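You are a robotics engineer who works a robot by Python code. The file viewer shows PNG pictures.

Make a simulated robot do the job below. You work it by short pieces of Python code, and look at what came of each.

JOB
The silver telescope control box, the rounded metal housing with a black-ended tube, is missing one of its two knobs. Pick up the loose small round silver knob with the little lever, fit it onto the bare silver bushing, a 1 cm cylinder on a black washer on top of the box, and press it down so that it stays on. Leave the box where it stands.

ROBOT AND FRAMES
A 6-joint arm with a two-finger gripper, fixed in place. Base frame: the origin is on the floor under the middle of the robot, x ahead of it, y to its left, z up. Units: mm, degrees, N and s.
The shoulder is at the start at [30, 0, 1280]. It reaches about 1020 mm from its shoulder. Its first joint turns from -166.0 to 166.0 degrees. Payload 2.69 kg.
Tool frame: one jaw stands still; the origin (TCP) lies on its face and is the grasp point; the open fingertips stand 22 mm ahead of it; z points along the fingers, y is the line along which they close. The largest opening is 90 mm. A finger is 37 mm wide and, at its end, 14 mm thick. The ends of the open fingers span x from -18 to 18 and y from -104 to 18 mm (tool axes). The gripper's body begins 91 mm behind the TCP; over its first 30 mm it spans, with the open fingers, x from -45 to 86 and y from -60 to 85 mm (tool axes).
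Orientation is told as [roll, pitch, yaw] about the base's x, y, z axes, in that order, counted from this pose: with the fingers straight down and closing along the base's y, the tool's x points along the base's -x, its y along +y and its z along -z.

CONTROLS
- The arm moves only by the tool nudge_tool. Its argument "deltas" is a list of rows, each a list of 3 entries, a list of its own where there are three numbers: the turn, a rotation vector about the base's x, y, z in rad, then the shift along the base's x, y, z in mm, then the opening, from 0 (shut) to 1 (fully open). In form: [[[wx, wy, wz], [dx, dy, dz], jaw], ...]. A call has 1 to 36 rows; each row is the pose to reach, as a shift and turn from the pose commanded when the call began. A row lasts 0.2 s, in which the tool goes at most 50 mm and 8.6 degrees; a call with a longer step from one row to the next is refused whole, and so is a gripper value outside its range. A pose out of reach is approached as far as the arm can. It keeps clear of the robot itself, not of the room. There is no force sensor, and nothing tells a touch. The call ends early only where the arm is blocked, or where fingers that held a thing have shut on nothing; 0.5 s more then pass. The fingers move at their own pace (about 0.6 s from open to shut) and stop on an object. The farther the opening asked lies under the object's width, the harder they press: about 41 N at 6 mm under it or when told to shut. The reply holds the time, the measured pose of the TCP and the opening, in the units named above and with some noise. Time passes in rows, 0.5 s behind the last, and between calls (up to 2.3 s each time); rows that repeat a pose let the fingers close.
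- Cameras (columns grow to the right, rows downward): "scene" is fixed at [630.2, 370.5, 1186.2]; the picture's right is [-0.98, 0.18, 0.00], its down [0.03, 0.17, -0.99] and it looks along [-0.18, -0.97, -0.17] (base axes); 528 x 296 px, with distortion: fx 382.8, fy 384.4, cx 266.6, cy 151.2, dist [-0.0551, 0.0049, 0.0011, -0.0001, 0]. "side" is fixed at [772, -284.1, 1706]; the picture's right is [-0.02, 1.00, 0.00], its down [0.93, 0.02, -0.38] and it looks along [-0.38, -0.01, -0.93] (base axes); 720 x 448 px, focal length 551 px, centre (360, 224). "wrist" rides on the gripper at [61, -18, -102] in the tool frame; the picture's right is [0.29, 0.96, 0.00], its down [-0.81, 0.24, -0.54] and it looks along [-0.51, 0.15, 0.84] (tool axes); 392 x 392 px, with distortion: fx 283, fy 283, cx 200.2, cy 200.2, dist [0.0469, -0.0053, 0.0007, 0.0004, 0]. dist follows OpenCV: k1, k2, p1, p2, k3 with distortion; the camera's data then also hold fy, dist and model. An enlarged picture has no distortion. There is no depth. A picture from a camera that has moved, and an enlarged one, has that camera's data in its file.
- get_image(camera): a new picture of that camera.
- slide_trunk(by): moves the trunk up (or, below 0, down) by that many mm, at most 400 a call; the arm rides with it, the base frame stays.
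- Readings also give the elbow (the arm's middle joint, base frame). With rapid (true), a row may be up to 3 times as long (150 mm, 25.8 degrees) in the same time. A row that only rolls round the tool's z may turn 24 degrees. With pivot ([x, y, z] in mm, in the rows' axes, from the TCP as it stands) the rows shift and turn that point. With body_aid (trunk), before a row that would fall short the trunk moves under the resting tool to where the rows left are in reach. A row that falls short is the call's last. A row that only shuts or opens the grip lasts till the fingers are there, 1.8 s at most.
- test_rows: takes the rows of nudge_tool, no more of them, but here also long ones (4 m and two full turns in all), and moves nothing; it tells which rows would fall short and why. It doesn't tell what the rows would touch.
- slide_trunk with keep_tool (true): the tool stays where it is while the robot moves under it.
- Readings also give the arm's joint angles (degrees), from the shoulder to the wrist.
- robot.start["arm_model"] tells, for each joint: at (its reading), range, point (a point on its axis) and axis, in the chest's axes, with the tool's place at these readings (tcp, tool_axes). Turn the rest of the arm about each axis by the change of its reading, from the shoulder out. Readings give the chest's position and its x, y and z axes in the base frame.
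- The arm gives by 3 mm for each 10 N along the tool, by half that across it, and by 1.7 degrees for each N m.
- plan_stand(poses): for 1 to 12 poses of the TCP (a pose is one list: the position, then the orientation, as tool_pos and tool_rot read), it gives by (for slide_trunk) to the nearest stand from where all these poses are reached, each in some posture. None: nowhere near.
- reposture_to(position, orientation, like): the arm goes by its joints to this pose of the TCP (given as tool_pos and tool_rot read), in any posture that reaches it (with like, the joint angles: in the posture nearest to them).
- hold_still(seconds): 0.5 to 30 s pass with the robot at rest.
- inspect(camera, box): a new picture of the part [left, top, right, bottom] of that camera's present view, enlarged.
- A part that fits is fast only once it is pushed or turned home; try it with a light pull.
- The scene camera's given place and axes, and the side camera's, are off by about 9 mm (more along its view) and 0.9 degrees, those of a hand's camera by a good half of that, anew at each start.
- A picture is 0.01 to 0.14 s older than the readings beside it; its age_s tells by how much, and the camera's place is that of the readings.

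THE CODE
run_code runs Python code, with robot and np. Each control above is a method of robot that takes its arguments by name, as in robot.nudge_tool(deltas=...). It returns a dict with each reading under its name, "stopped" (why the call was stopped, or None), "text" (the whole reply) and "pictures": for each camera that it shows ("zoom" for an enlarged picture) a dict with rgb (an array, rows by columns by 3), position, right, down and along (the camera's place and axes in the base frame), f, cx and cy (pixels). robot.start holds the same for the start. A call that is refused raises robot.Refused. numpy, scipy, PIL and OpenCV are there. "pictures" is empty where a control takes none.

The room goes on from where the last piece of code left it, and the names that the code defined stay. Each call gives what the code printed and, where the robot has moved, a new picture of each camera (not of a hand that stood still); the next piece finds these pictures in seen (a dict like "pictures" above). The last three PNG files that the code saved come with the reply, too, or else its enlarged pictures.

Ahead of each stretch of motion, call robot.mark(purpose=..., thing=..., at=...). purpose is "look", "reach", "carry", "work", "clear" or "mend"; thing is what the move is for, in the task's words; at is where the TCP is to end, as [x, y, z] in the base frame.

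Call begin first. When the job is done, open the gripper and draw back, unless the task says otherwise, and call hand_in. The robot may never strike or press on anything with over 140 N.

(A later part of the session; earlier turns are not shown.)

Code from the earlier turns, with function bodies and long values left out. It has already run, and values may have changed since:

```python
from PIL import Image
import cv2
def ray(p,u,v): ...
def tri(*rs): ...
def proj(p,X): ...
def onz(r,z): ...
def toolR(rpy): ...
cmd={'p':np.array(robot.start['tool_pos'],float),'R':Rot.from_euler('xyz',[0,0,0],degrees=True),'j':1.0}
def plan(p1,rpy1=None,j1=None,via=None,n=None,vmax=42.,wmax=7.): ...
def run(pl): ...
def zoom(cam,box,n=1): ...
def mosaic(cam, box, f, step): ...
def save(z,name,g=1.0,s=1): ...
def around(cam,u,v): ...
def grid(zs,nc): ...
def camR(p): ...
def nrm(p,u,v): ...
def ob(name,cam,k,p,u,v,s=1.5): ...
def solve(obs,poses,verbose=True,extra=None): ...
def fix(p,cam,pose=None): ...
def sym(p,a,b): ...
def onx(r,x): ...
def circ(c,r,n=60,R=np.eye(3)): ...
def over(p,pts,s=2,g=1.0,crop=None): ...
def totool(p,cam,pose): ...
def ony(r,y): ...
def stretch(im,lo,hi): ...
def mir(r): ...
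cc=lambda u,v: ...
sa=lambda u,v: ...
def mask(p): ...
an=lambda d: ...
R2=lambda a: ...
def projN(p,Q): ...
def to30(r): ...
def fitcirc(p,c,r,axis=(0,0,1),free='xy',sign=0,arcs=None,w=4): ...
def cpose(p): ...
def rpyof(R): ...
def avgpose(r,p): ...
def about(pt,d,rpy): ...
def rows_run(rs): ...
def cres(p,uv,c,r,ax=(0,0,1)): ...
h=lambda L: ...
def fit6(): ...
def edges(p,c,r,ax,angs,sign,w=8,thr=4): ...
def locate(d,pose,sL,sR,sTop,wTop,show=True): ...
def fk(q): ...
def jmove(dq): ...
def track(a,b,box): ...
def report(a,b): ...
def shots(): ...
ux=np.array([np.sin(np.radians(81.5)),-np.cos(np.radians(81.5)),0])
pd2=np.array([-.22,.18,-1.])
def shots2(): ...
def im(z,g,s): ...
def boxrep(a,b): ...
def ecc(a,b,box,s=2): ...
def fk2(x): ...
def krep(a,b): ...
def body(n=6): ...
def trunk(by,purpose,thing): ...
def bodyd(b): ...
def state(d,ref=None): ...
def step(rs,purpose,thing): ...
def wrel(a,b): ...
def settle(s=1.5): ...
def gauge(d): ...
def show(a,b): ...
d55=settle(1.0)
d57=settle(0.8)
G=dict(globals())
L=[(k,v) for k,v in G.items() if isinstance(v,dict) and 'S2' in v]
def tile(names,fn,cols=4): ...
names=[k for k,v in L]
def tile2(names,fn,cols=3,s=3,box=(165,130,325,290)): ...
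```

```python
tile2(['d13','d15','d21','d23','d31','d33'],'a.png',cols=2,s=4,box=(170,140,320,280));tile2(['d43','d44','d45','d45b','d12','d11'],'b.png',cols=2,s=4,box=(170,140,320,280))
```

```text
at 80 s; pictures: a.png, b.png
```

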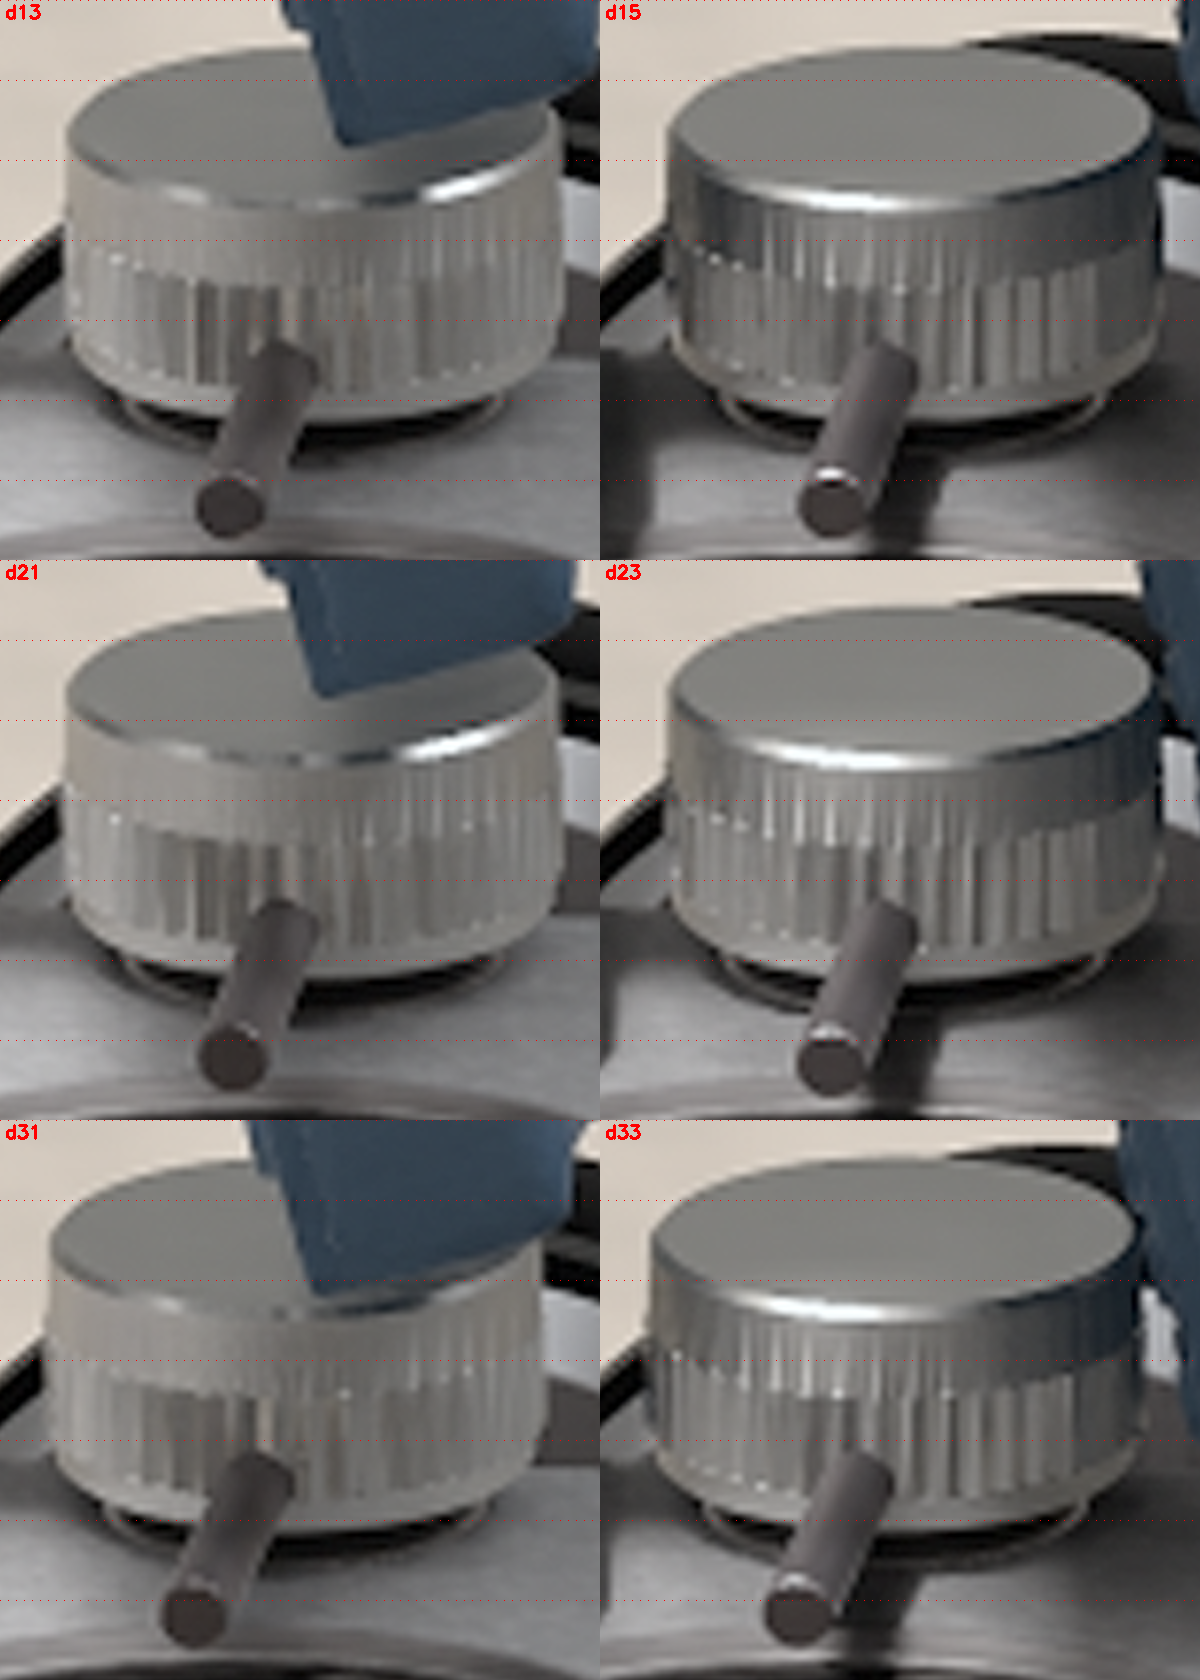

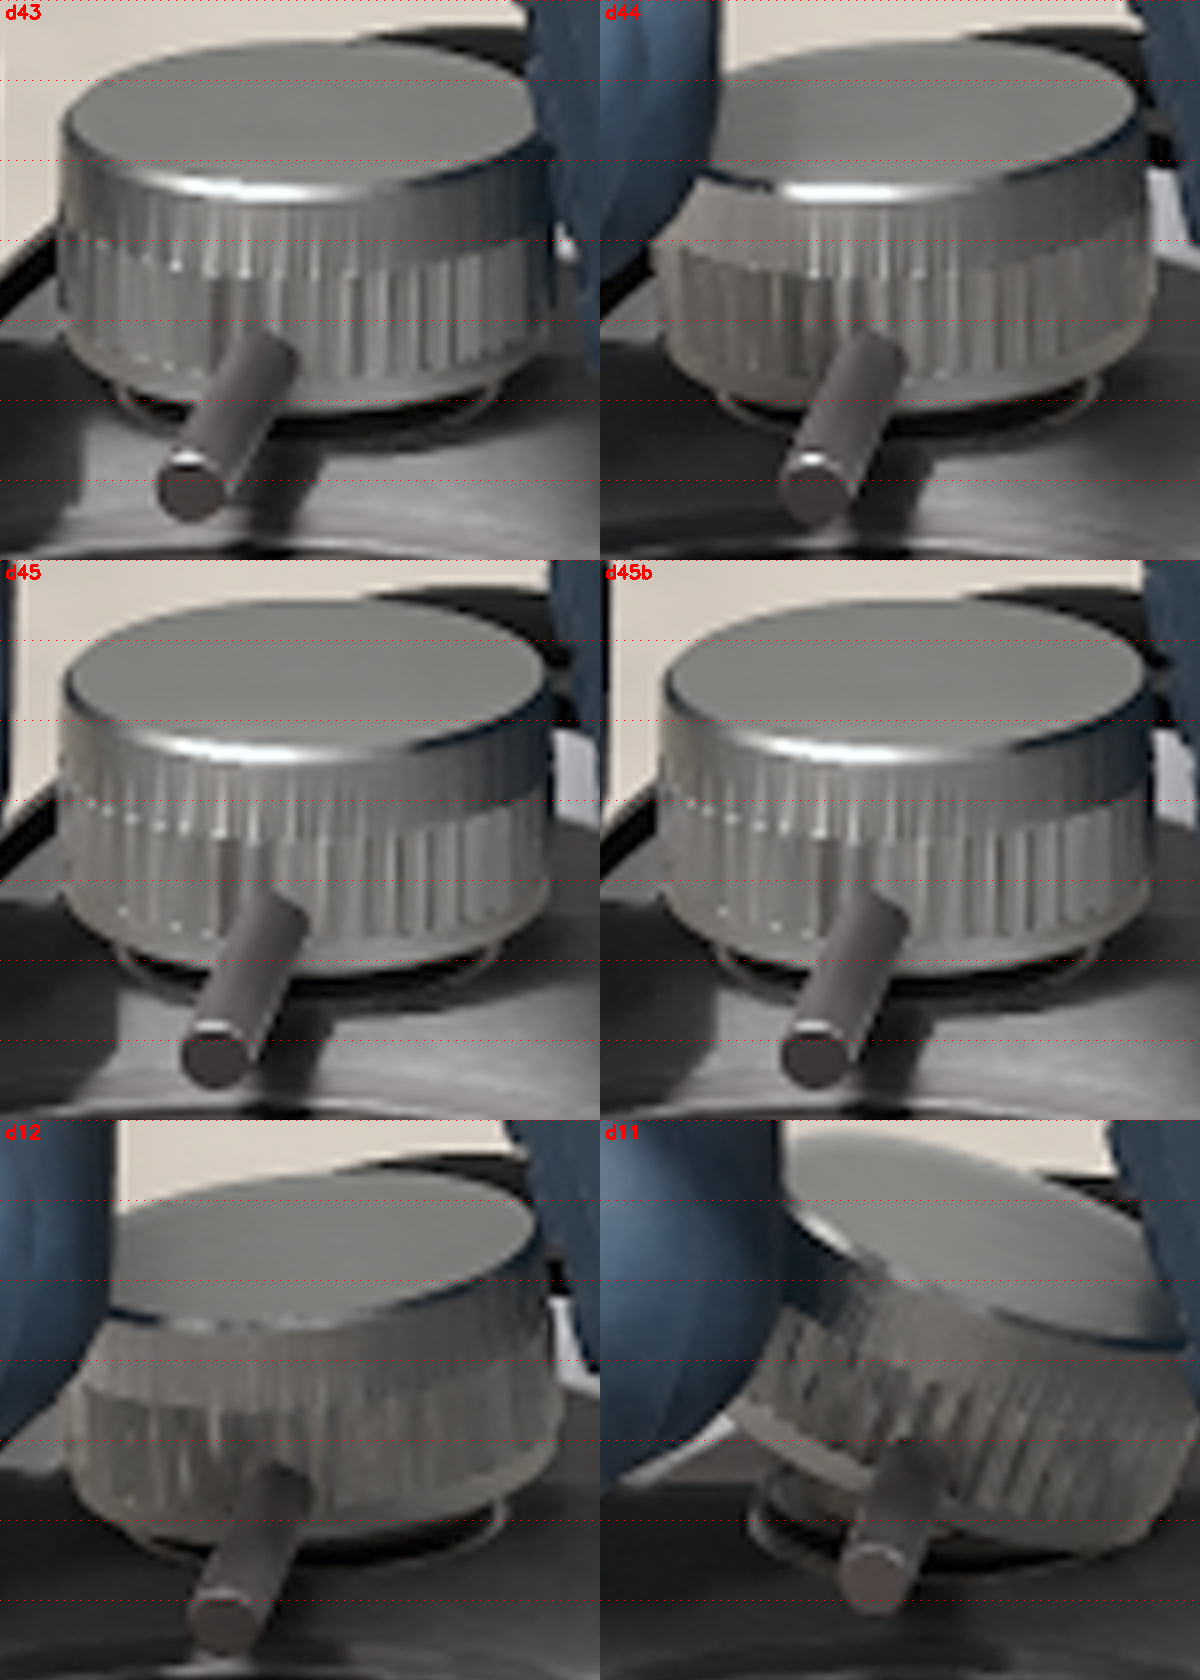

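```python
d58=trunk(22,'mend','knob: lift it clear of the bushing')
z=zoom('scene',[228,178,274,215],4);save(z,'a.png',.7,2);save(d58['w'],'c.png',.7,2)
```

```text
80.8 [524.2, -313.8, 997.2] 15.2 [30.3, 56.4, 0.0, 82.1, -6.6, 55.3, -107.3] [3.8, -2.0, 1294.5] [0.0036, -0.0019, 1.0] None
at 81 s; pictures: scene, wrist, side, a.png, c.png
```

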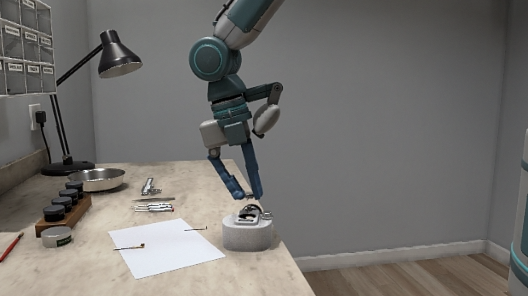

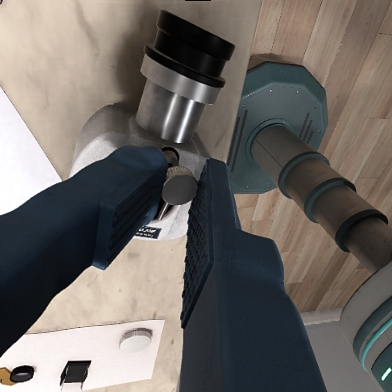

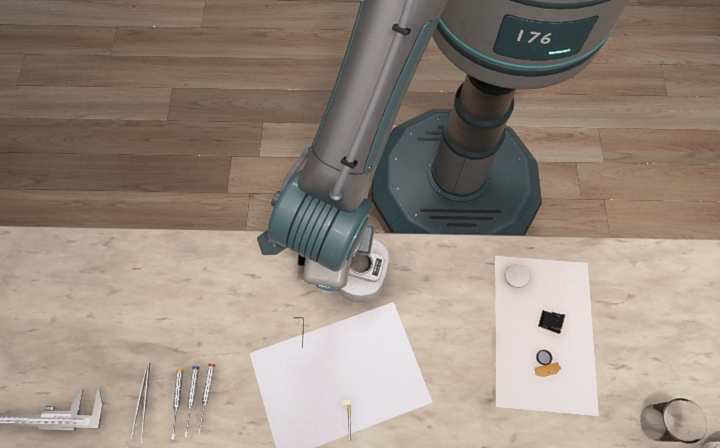

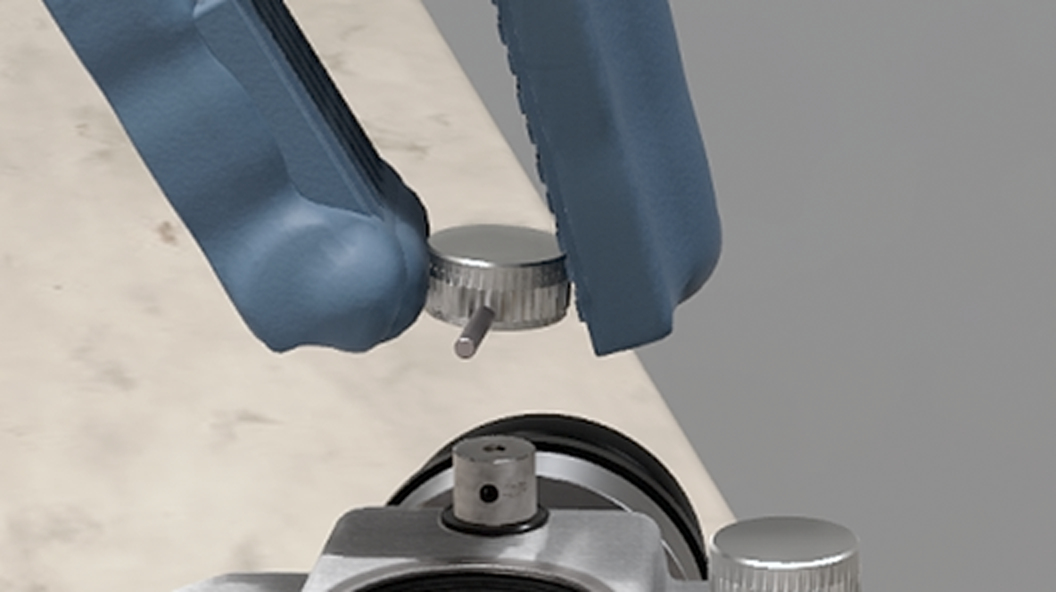

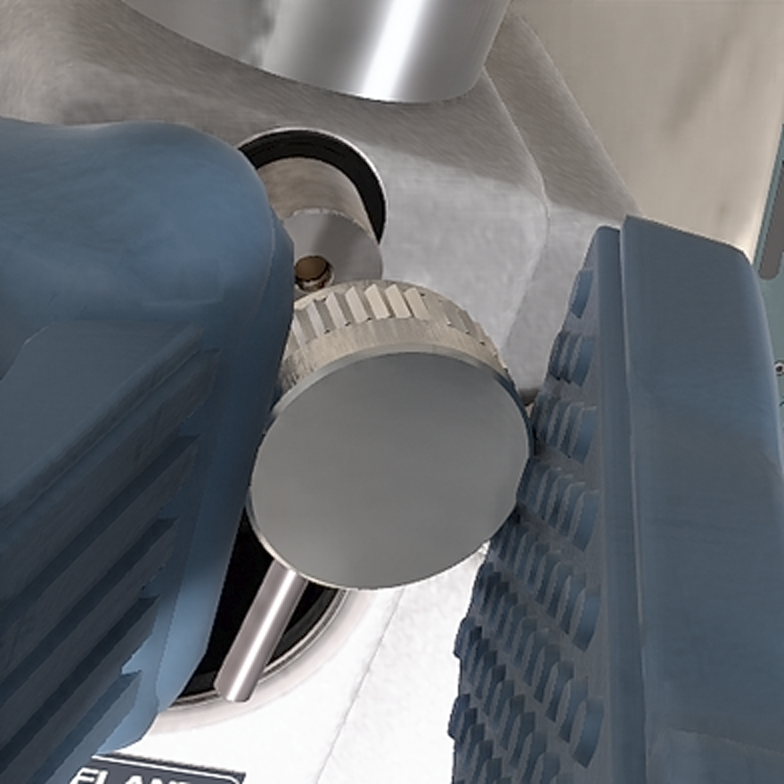

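```python
d59=trunk(-20.3,'carry','knob onto the bushing')
show(d57,d59);boxrep(d57,d59)
```

```text
81.8 [524.4, -313.0, 978.8] 15.2 [30.3, 56.4, 0.0, 82.1, -6.6, 55.3, -107.3] [4.2, -1.7, 1272.9] [0.0033, -0.0017, 1.0] None
left base [-0.33 -0.33] 0.99
right base [-0.45 -0.11] 0.99
knob2 [-0.11 -0.11] 0.9
label [-0.33 -0.22] 0.95
at 82 s; pictures: scene, wrist, side, b.png, c.png
```

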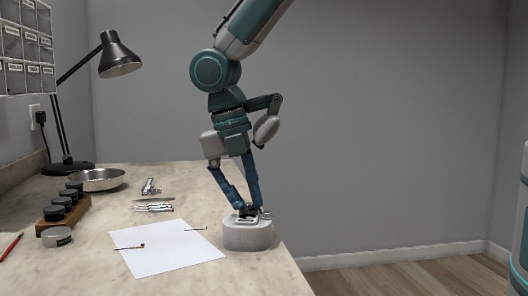

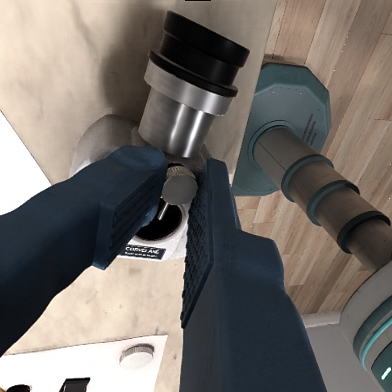

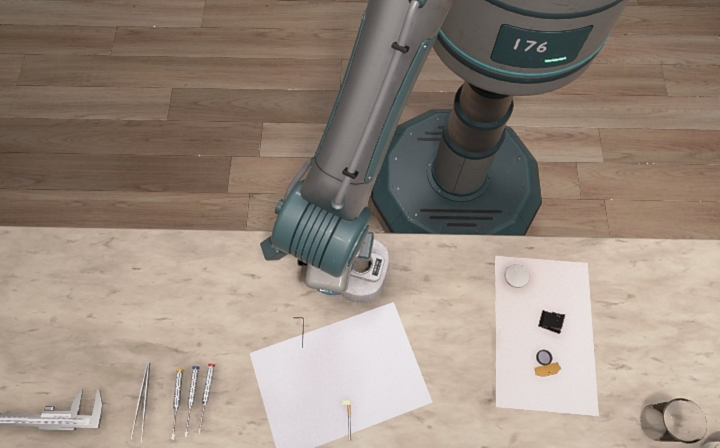

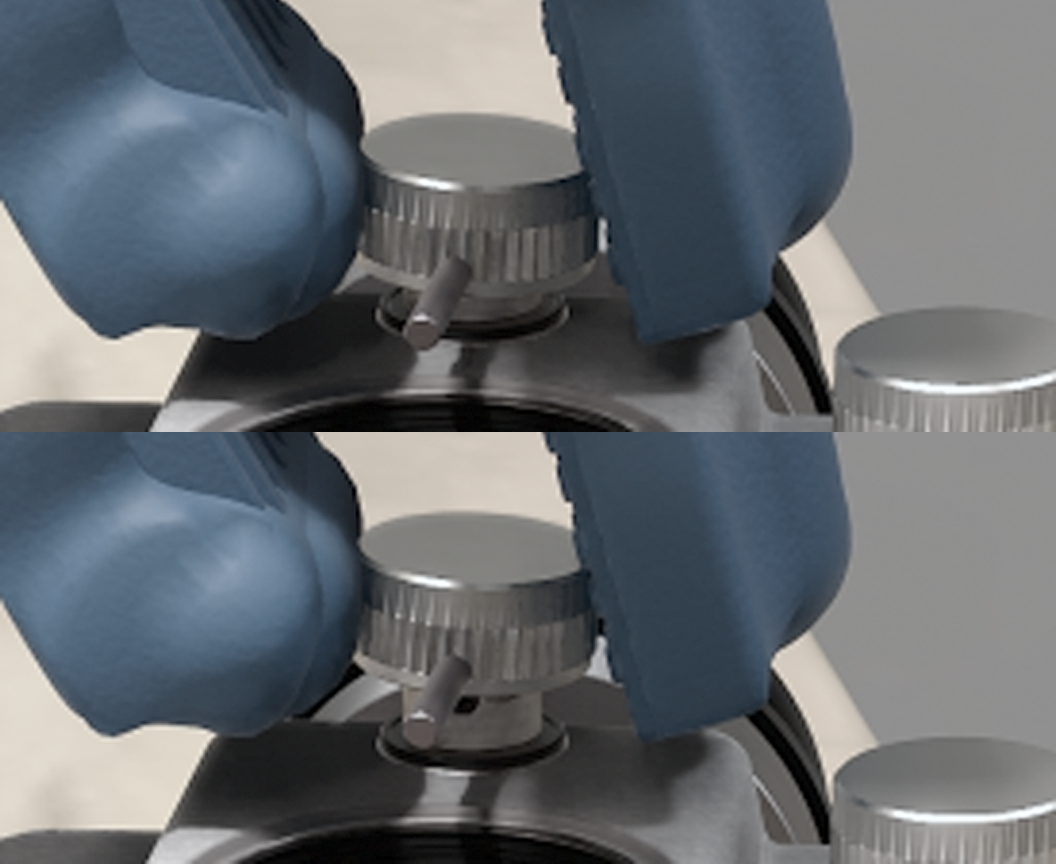

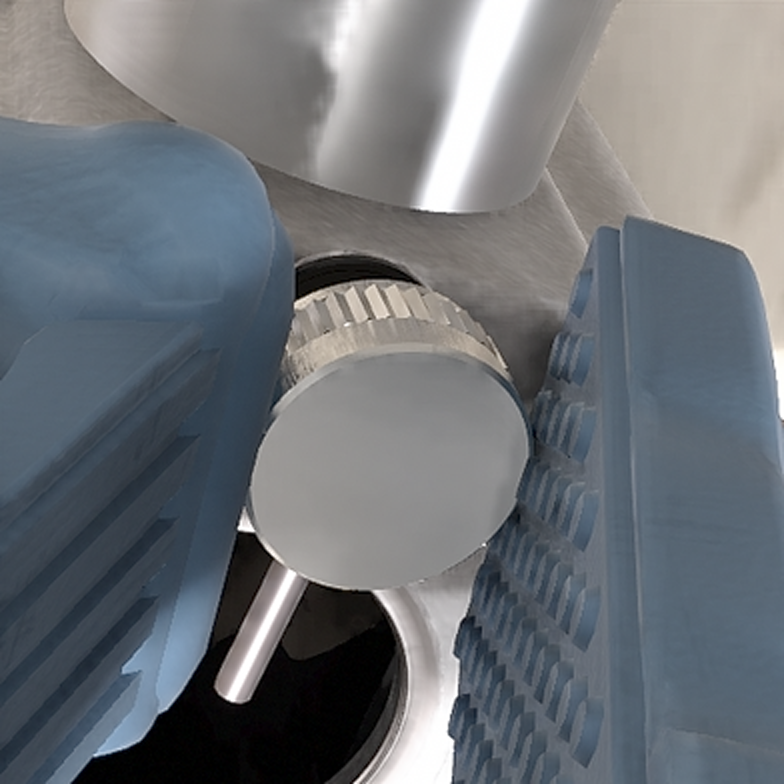

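```python
z0=np.zeros(3)
d60=step([(z0,18.6),(z0,18.6)],'work','knob: let it slide down the bushing for a higher grip')
show(d59,d60);boxrep(d59,d60)
```

```text
82.3 [524.7, -313.7, 978.0] cmd [ 524.5 -314.9  976.4] 17.6 [30.2, 56.5, 0.0, 82.0, -6.5, 55.4, -107.3] [4.3, -1.8, 1272.9] [0.0035, -0.0018, 1.0] None
left base [0. 0.] 1.0
right base [0. 0.] 1.0
knob2 [0. 0.] 1.0
label [0. 0.] 1.0
at 82 s; pictures: scene, wrist, side, b.png, c.png
```

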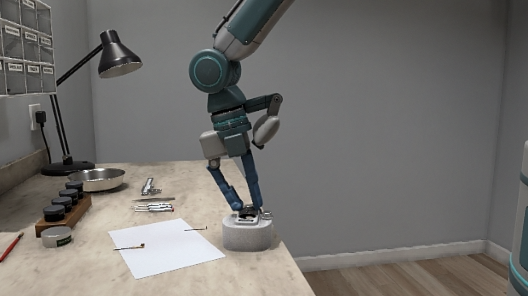

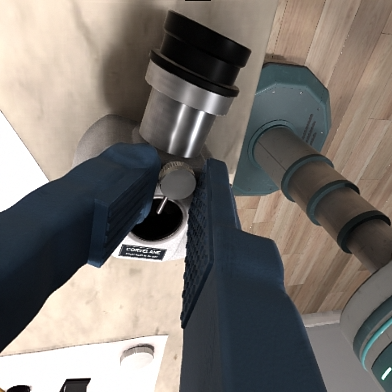

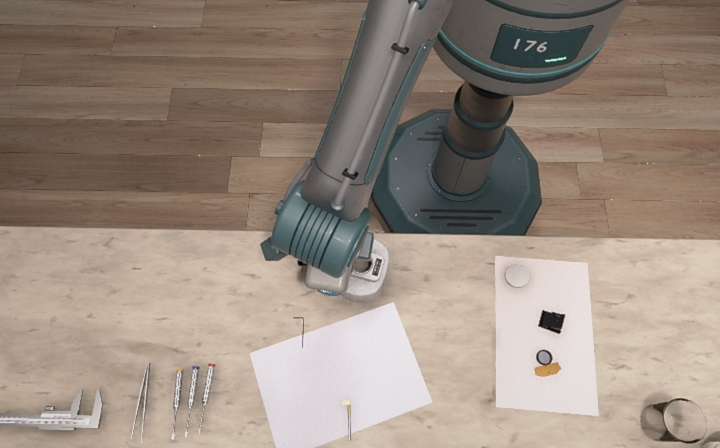

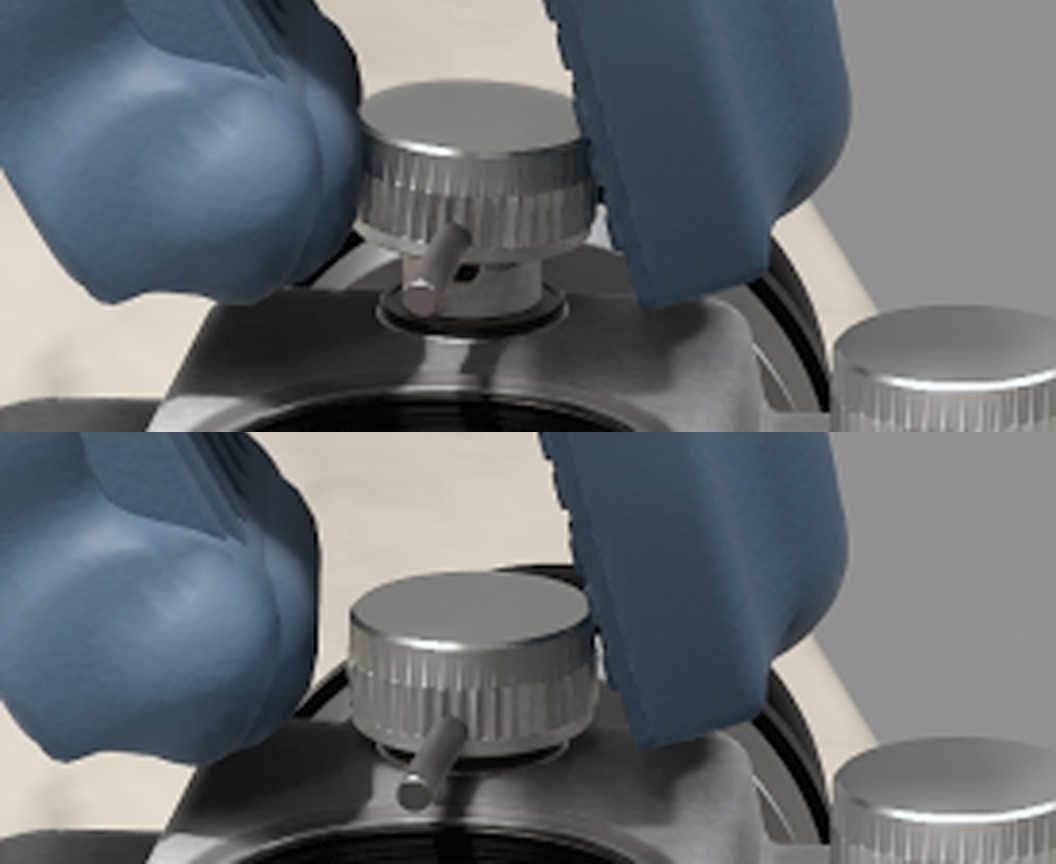

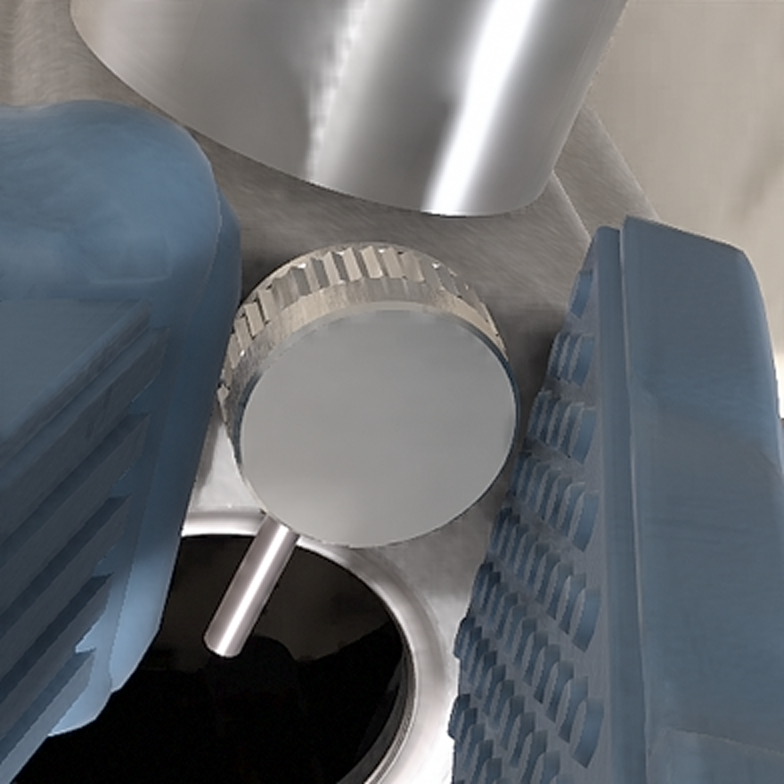

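```python
a=1.0*ux
d61=step([(a,18.6),(a,12.6)],'reach','knob: grip it by its top edge')
show(d60,d61);boxrep(d60,d61)
```

```text
83.3 [526.7, -314.1, 977.9] cmd [ 525.5 -315.1  976.4] 11.8 [30.2, 56.6, 0.0, 81.7, -6.5, 55.6, -107.3] [4.2, -1.8, 1272.9] [0.0033, -0.0018, 1.0] None
left base [0. 0.] 1.0
right base [0. 0.] 1.0
knob2 [0. 0.] 1.0
label [0. 0.] 1.0
at 83 s; pictures: scene, wrist, side, b.png, c.png
```

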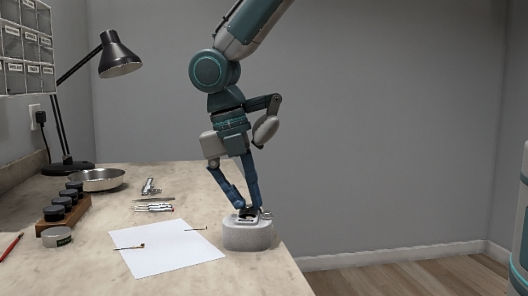

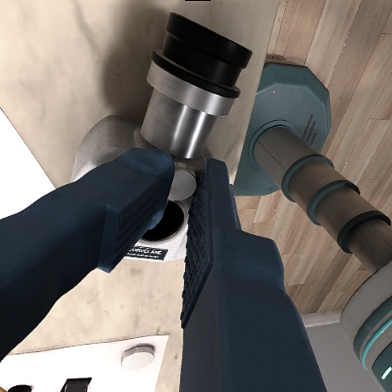

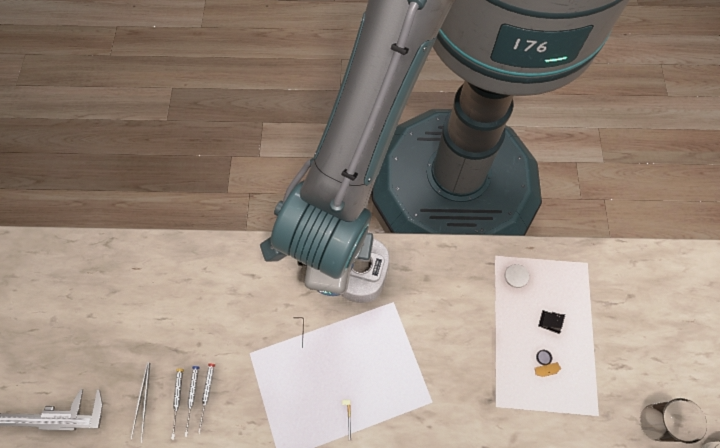

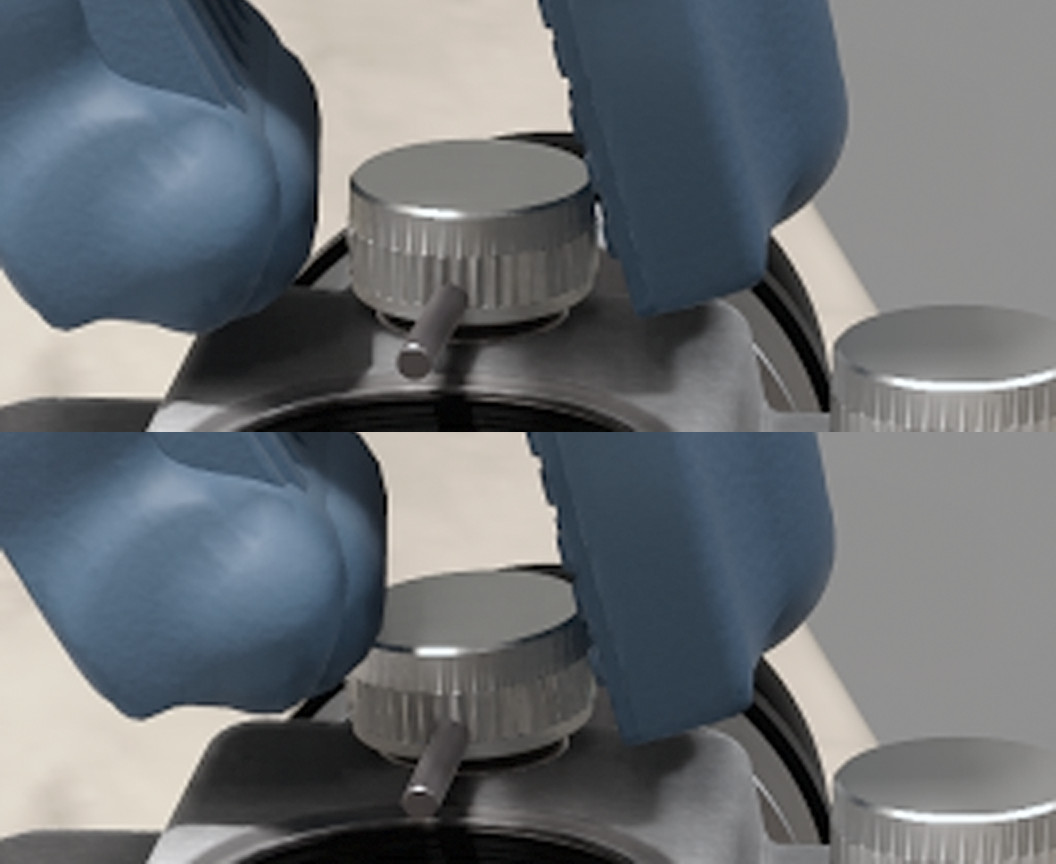

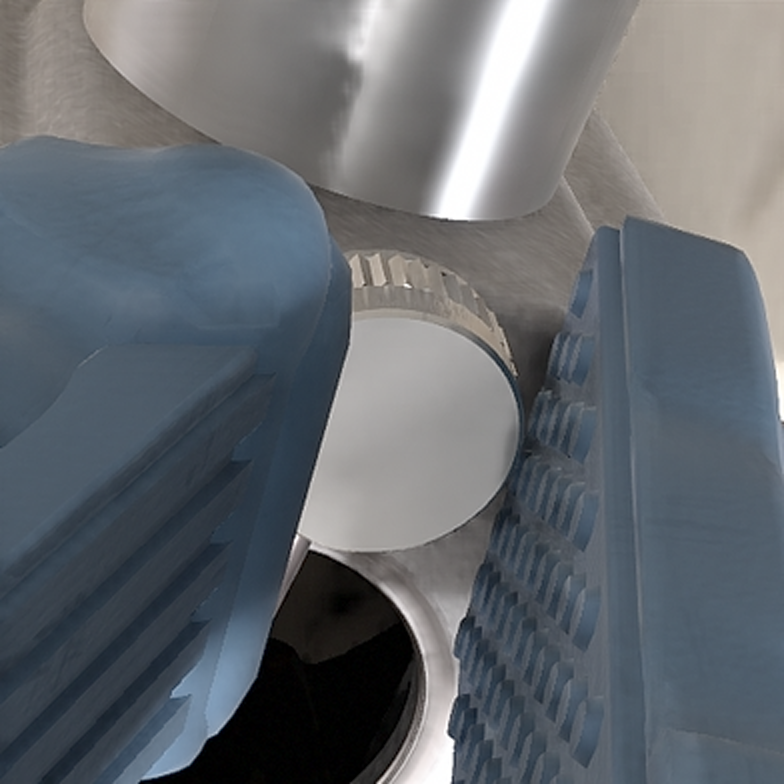

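```python
a=np.array([0,0,-1.6])-0.5*ux
d62=step([(z0,17.2),(a,17.2)],'mend','knob: grip it by its top edge')
show(d60,d62);boxrep(d60,d62)
```

```text
84.3 [525.4, -313.8, 975.8] cmd [ 525.  -315.   974.8] 16.8 [30.2, 56.8, 0.0, 81.6, -6.5, 55.6, -107.3] [4.1, -1.7, 1272.9] [0.0033, -0.0017, 1.0] None
left base [0. 0.] 1.0
right base [0. 0.] 1.0
knob2 [0. 0.] 0.99
label [0. 0.] 1.0
at 84 s; pictures: scene, wrist, side, b.png, c.png
```

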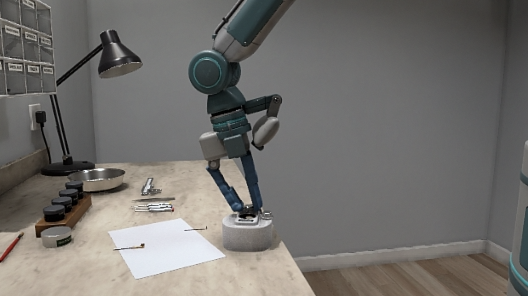

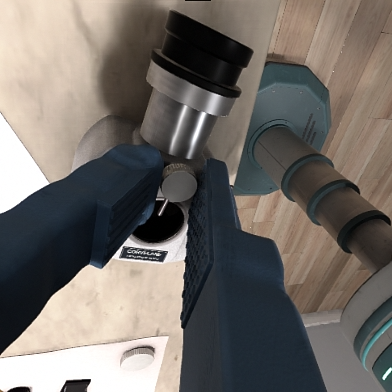

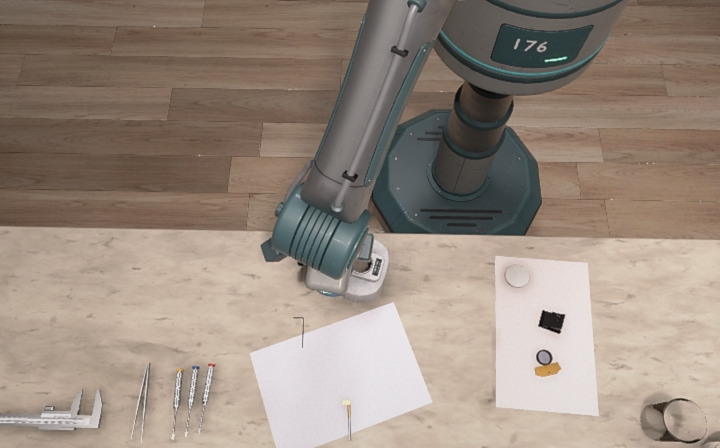

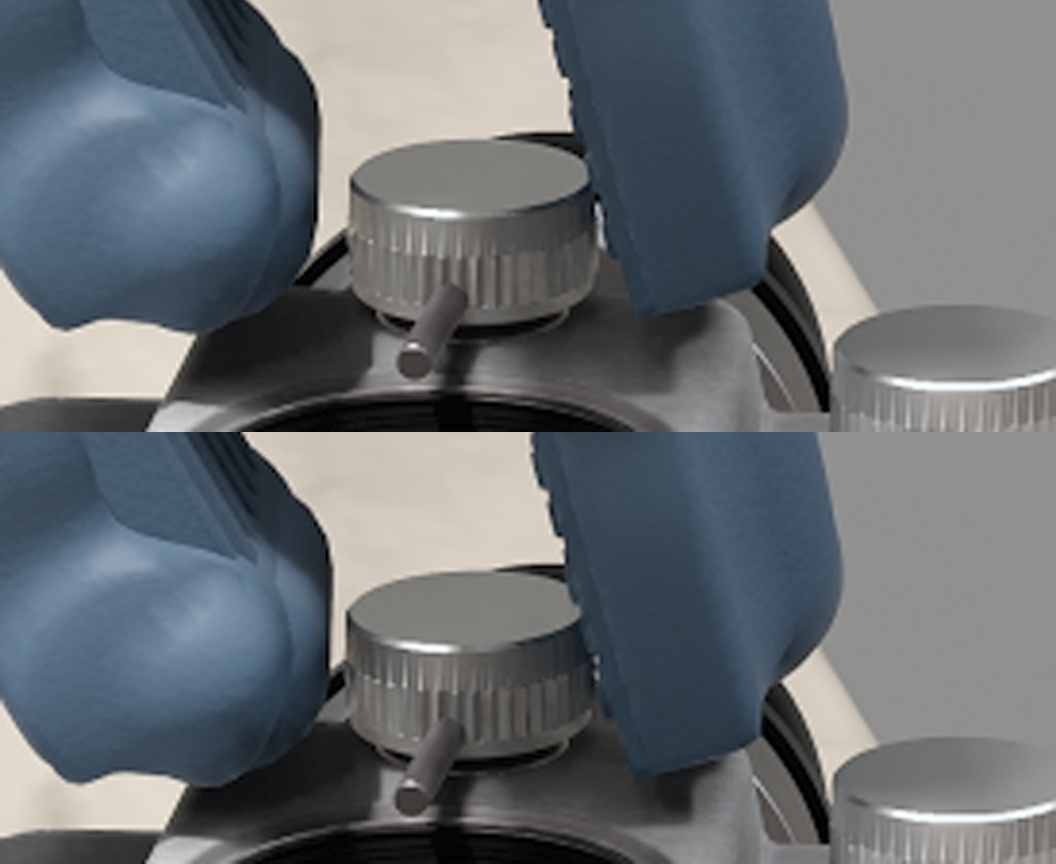

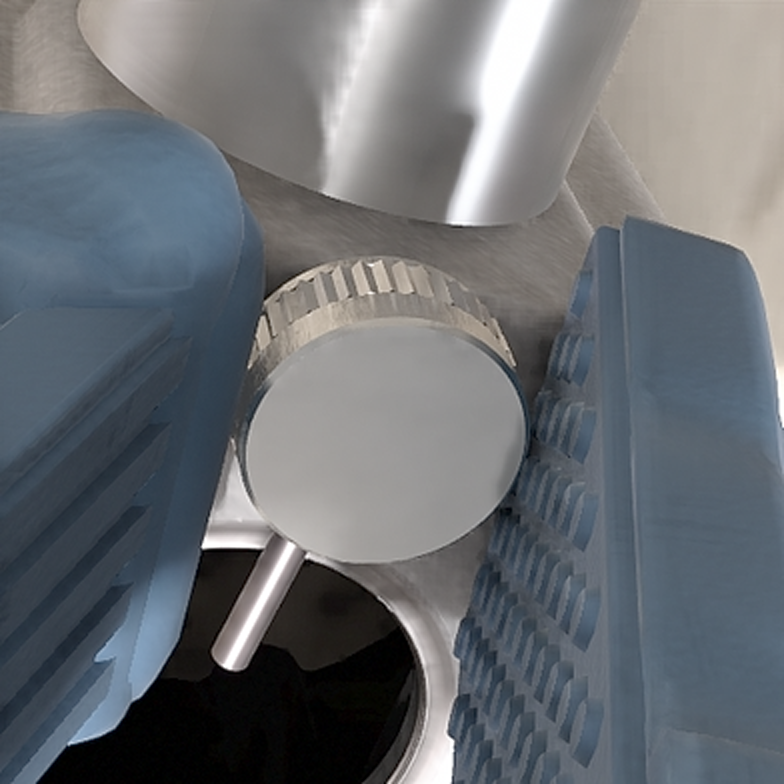

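```python
p_seat2=cmd['p'].copy()
d63=step([(z0,12.8),(2.5*pd2,12.8),(5*pd2,12.8)],'work','press the knob home')
show(d62,d63);boxrep(d62,d63)
```

```text
85.9 [525.9, -313.3, 977.0] cmd [ 523.9 -314.1  969.8] 12.5 [30.3, 56.4, 0.0, 82.3, -6.3, 54.5, -107.5] [4.1, -1.3, 1273.0] [0.0032, -0.0014, 1.0] None
left base [-0.11  0.  ] 0.98
right base [-0.22  0.  ] 0.99
knob2 [-0.33  0.  ] 0.96
label [-0.22  0.  ] 0.99
at 86 s; pictures: scene, wrist, side, b.png, c.png
```

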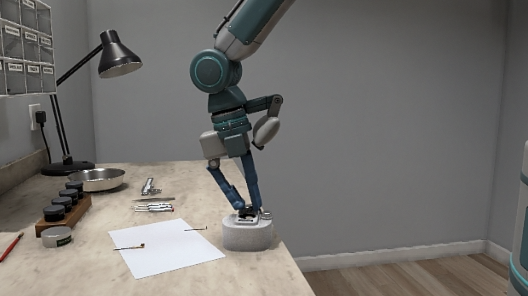

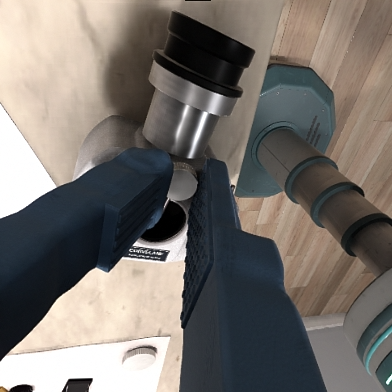

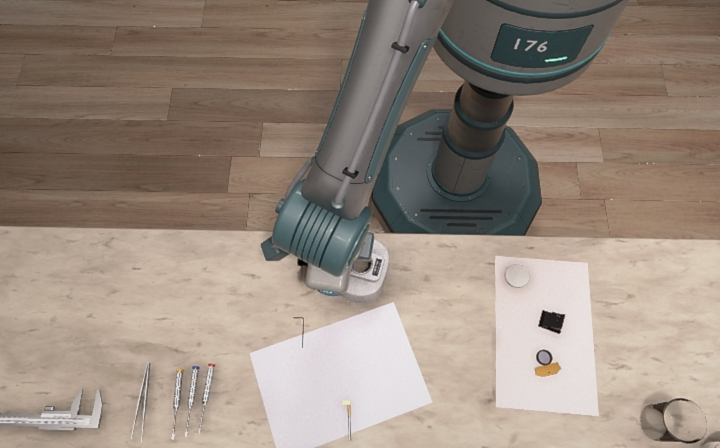

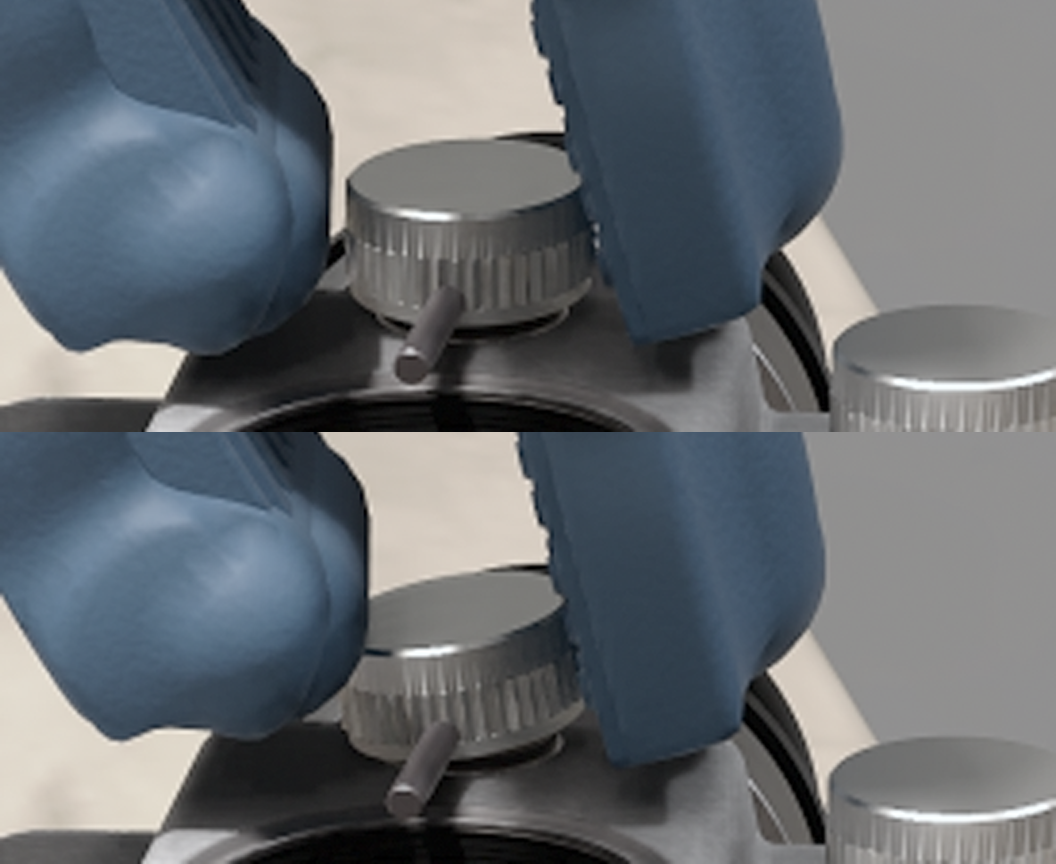

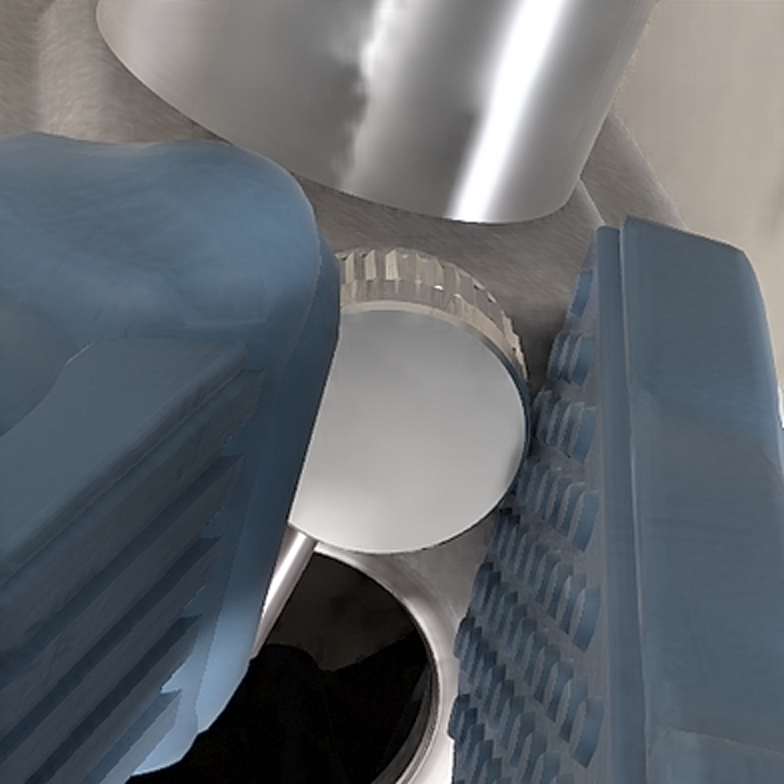

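```python
def simv(roll,opn,e,mul,mur,slope=0.22,Fmax=55,Cxx=.35,kth=250.,R=7.0,steps=9000):
    roll,opn,e,mul,mur,slope=np.broadcast_arrays(*[np.asarray(v,float) for v in (roll,opn,e,mul,mur,slope)])
    sh=roll.shape;roll,opn,e,mul,mur,slope=[v.ravel() for v in (roll,opn,e,mul,mur,slope)]
    al=np.radians(roll);rot=np.exp(1j*(al-np.radians(14.8)))
    cdir=(0.97+0.63j)*rot;B0=(-15.6-R+10.6j)*rot+(11.8-opn)*cdir
    npad=-np.cos(al)-1j*np.sin(al);tpad=-np.sin(al)+1j*np.cos(al)
    EL,ER=-8.3+8.3j,8.3+8.3j
    # tip place at which both edges touch
    ts=np.linspace(-1,14,1501)[:,None];dist=np.abs(ER-ts*tpad+B0-EL)-R
    ok=(dist<0).any(0);t0=ts[np.argmax(dist<0,0),0];tip0=ER-t0*tpad
    phi=np.degrees(-np.angle(EL-(tip0+B0)))
    K=np.linalg.inv([[Cxx,-.1],[-.1,.45]])
    h0=tip0+e+3j;h=h0.copy();k=np.zeros_like(h);th=np.zeros(len(h));c=th.copy();ftl=th.copy();ftr=th.copy();tr=th.copy()
    kn=50.;dt=.0035
    dh=0*h;dk=0*h;dth=0*th;dc=0*th
    for i in range(steps):
        d=h0-1j*tr+slope*np.maximum(tr-3,0)-h
        Fa=(K[0,0]*d.real+K[0,1]*d.imag)+1j*(K[1,0]*d.real+K[1,1]*d.imag)
        tr=tr+(-Fa.imag<Fmax)*36/steps*(0.4 if i<steps/3 else 1.5)
        r=np.exp(1j*th);pl=k+EL*r;pr=k+ER*r
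        v=pl-(h+B0+c*cdir);nl=v/np.abs(v);Nl=kn*np.maximum(R-np.abs(v),0)
        Nr=kn*np.maximum(-((pr-h)*npad.conj()).real,0)
        sl=((dk+1j*dth*EL*r-dh-dc*cdir)*(1j*nl).conj()).real;sr=((dk+1j*dth*ER*r-dh)*tpad.conj()).real
        ftl=np.clip(ftl-100*sl,-mul*Nl,mul*Nl);ftr=np.clip(ftr-100*sr,-mur*Nr,mur*Nr)
        Fl=Nl*nl+ftl*1j*nl;Fr=Nr*npad+ftr*tpad
        dk=dt*(Fl+Fr-33*k.real-1j*(33*np.minimum(k.imag,0)+.1));dth=dt/140*(((EL*r).conj()*Fl).imag+((ER*r).conj()*Fr).imag-kth*th)
        dh=dt*.6*(Fa-Fl-Fr);dc=dt*.4*(-(Fl*cdir.conj()).real-6*c)
        live=np.abs(th)<.5;dk*=live;dth*=live;dh*=live;dc*=live
        k+=dk;th+=dth;h+=dh;c+=dc
    return [np.reshape(v,sh) for v in (np.degrees(th),-33*k.imag,33*k.real,t0,phi,h.imag,ok)]
rolls=[15,20,25,30,34];opns=[10,11,12,13,14,15];es=[-.6,-.3,0,.3,.6];mus=[(.25,.6),(.25,1.),(1.,1.)]
g=np.meshgrid(rolls,opns,range(3),es,indexing='ij')
out=simv(g[0],g[1],g[3],np.array(mus)[g[2],0],np.array(mus)[g[2],1])
for i,ro in enumerate(rolls):
    for j,op in enumerate(opns):
        if out[6][i,j,0,0]: print(ro,op,'t %.1f phi %.0f'%(out[3][i,j,0,0],out[4][i,j,0,0]),'tilt',*[out[0][i,j,m].round(0).astype(int) for m in range(3)],'tipz',out[5][i,j,:,2].round(1),'Fx',out[2][i,j,:,2].round(0))
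```

```text
15 10 t 5.5 phi 66 tilt [29 29 29 29 29] [-8 -3 29 29 29] [-8 -3 29 29 29] tipz [-2.6 -2.9 -2.9] Fx [11. 13. 13.]
15 11 t 5.4 phi 56 tilt [29 29 29 29 29] [-8 29 29 29 29] [-8 29 29 29 29] tipz [-2.6 -2.8 -2.8] Fx [11. 13. 13.]
15 12 t 5.5 phi 47 tilt [29 29 29 29 29] [-29 -29  29  29  29] [-8 29 29 29 29] tipz [-2.7 -2.9 -2.9] Fx [11. 13. 13.]
15 13 t 5.9 phi 36 tilt [-1 -1  0  0  0] [-29 -29 -29 -24 -15] [-8 29 29 29 29] tipz [-32.1 -25.5  -3.2] Fx [-5. -8. 12.]
15 14 t 6.6 phi 23 tilt [-1 -1  0  0  0] [-29 -29 -29 -24 -15] [-29  29  29  29  29] tipz [-32.8 -26.3  -3.9] Fx [-5. -8. 12.]
15 15 t 8.3 phi 4 tilt [-1 -1  0  0  0] [-29 -29 -29 -24 -15] [-29 -29 -29 -24 -15] tipz [-34.4 -27.9 -27.9] Fx [-5. -8. -8.]
20 10 t 4.2 phi 57 tilt [29 29 29 29 29] [-29  -7  -3   0  29] [-13  -7  -3   0  29] tipz [-1.2  1.9  1.9] Fx [11.  1.  1.]
20 11 t 4.2 phi 48 tilt [29 29 29 29 29] [-29 -29  -3   0  29] [-14  -7  -3   0  29] tipz [-1.2  2.   2. ] Fx [11.  1.  1.]
20 12 t 4.4 phi 37 tilt [-29 -29 -29 -29  29] [-29 -29 -29 -29 -29] [-29  -7  -3   0  29] tipz [-21.9  -4.4   1.8] Fx [-13.  -6.   1.]
20 13 t 4.9 phi 26 tilt [-29 -29 -29 -29 -29] [-29 -29 -29 -29 -29] [-29  -8  -3   1  29] tipz [-22.4  -5.2   1.3] Fx [-13.  -6.   1.]
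20 14 t 5.9 phi 12 tilt [-29 -29 -29 -29 -29] [-29 -29 -29 -29 -29] [-29 -29 -29   1  29] tipz [-23.3  -6.2  -6.2] Fx [-13.  -6.  -6.]
25 10 t 3.0 phi 47 tilt [-6 -5 -3 29 29] [-29 -29  -4  -2   1] [-14  -9  -4  -2   1] tipz [3. 3. 3.] Fx [1. 1. 1.]
25 11 t 3.1 phi 38 tilt [-29 -29 -29 -29  29] [-29 -29 -29 -29 -29] [-29  -9  -4  -1   2] tipz [-7.7 -0.1  2.9] Fx [-10.  -5.   1.]
25 12 t 3.4 phi 27 tilt [-29 -29 -29 -29 -29] [-29 -29 -29 -29 -29] [-29 -29  -4  -1   3] tipz [-8.1 -0.4  2.7] Fx [-10.  -5.   1.]
25 13 t 4.1 phi 14 tilt [-29 -29 -29 -29 -29] [-29 -29 -29 -29 -29] [-29 -29  -4   0   5] tipz [-8.8 -1.   2. ] Fx [-10.  -5.   1.]
25 14 t 5.7 phi -4 tilt [-29 -29 -29 -29 -29] [-29 -29 -29 -29 -29] [-29 -29 -29 -29 -29] tipz [-10.2  -2.5  -2.5] Fx [-10.  -5.  -5.]
30 10 t 2.0 phi 36 tilt [-29 -29 -29 -29  -3] [-29 -29 -29 -29  -3] [-20 -10  -5  -3   0] tipz [-1.5  1.   3.8] Fx [-8. -6.  1.]
30 11 t 2.2 phi 26 tilt [-29 -29 -29 -29 -29] [-29 -29 -29 -29 -29] [-29 -29  -5  -2   1] tipz [-2.3  0.9  3.6] Fx [-8. -5.  1.]
30 12 t 2.7 phi 15 tilt [-29 -29 -29 -29 -29] [-29 -29 -29 -29 -29] [-29 -29  -5  -1   3] tipz [-2.8  0.4  3.1] Fx [-8. -5.  1.]
30 13 t 3.8 phi -0 tilt [-29 -29 -29 -29 -29] [-29 -29 -29 -29 -29] [-29 -29 -29 -29   5] tipz [-3.7 -0.5 -0.5] Fx [-8. -5. -5.]
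34 10 t 1.3 phi 27 tilt [-29 -29 -29 -29 -29] [-29 -29 -29 -29 -29] [-29 -15  -6  -3   0] tipz [0.4 1.7 4.3] Fx [-7. -5.  1.]
34 11 t 1.7 phi 16 tilt [-29 -29 -29 -29 -29] [-29 -29 -29 -29 -29] [-29 -29  -6  -2   1] tipz [0.1 1.4 3.9] Fx [-7. -5.  1.]
34 12 t 2.5 phi 3 tilt [-29 -29 -29 -29 -29] [-29 -29 -29 -29 -29] [-29 -29 -29 -29   5] tipz [-0.6  0.7  0.7] Fx [-7. -5. -5.]
34 13 t 4.3 phi -17 tilt [-29 -29 -29 -29 -29] [-29 -29 -29 -29 -29] [-29 -29 -29 -29 -29] tipz [-2.1 -0.8 -0.8] Fx [-7. -5. -5.]
at 86 s; pictures: none, as the robot has not moved
```

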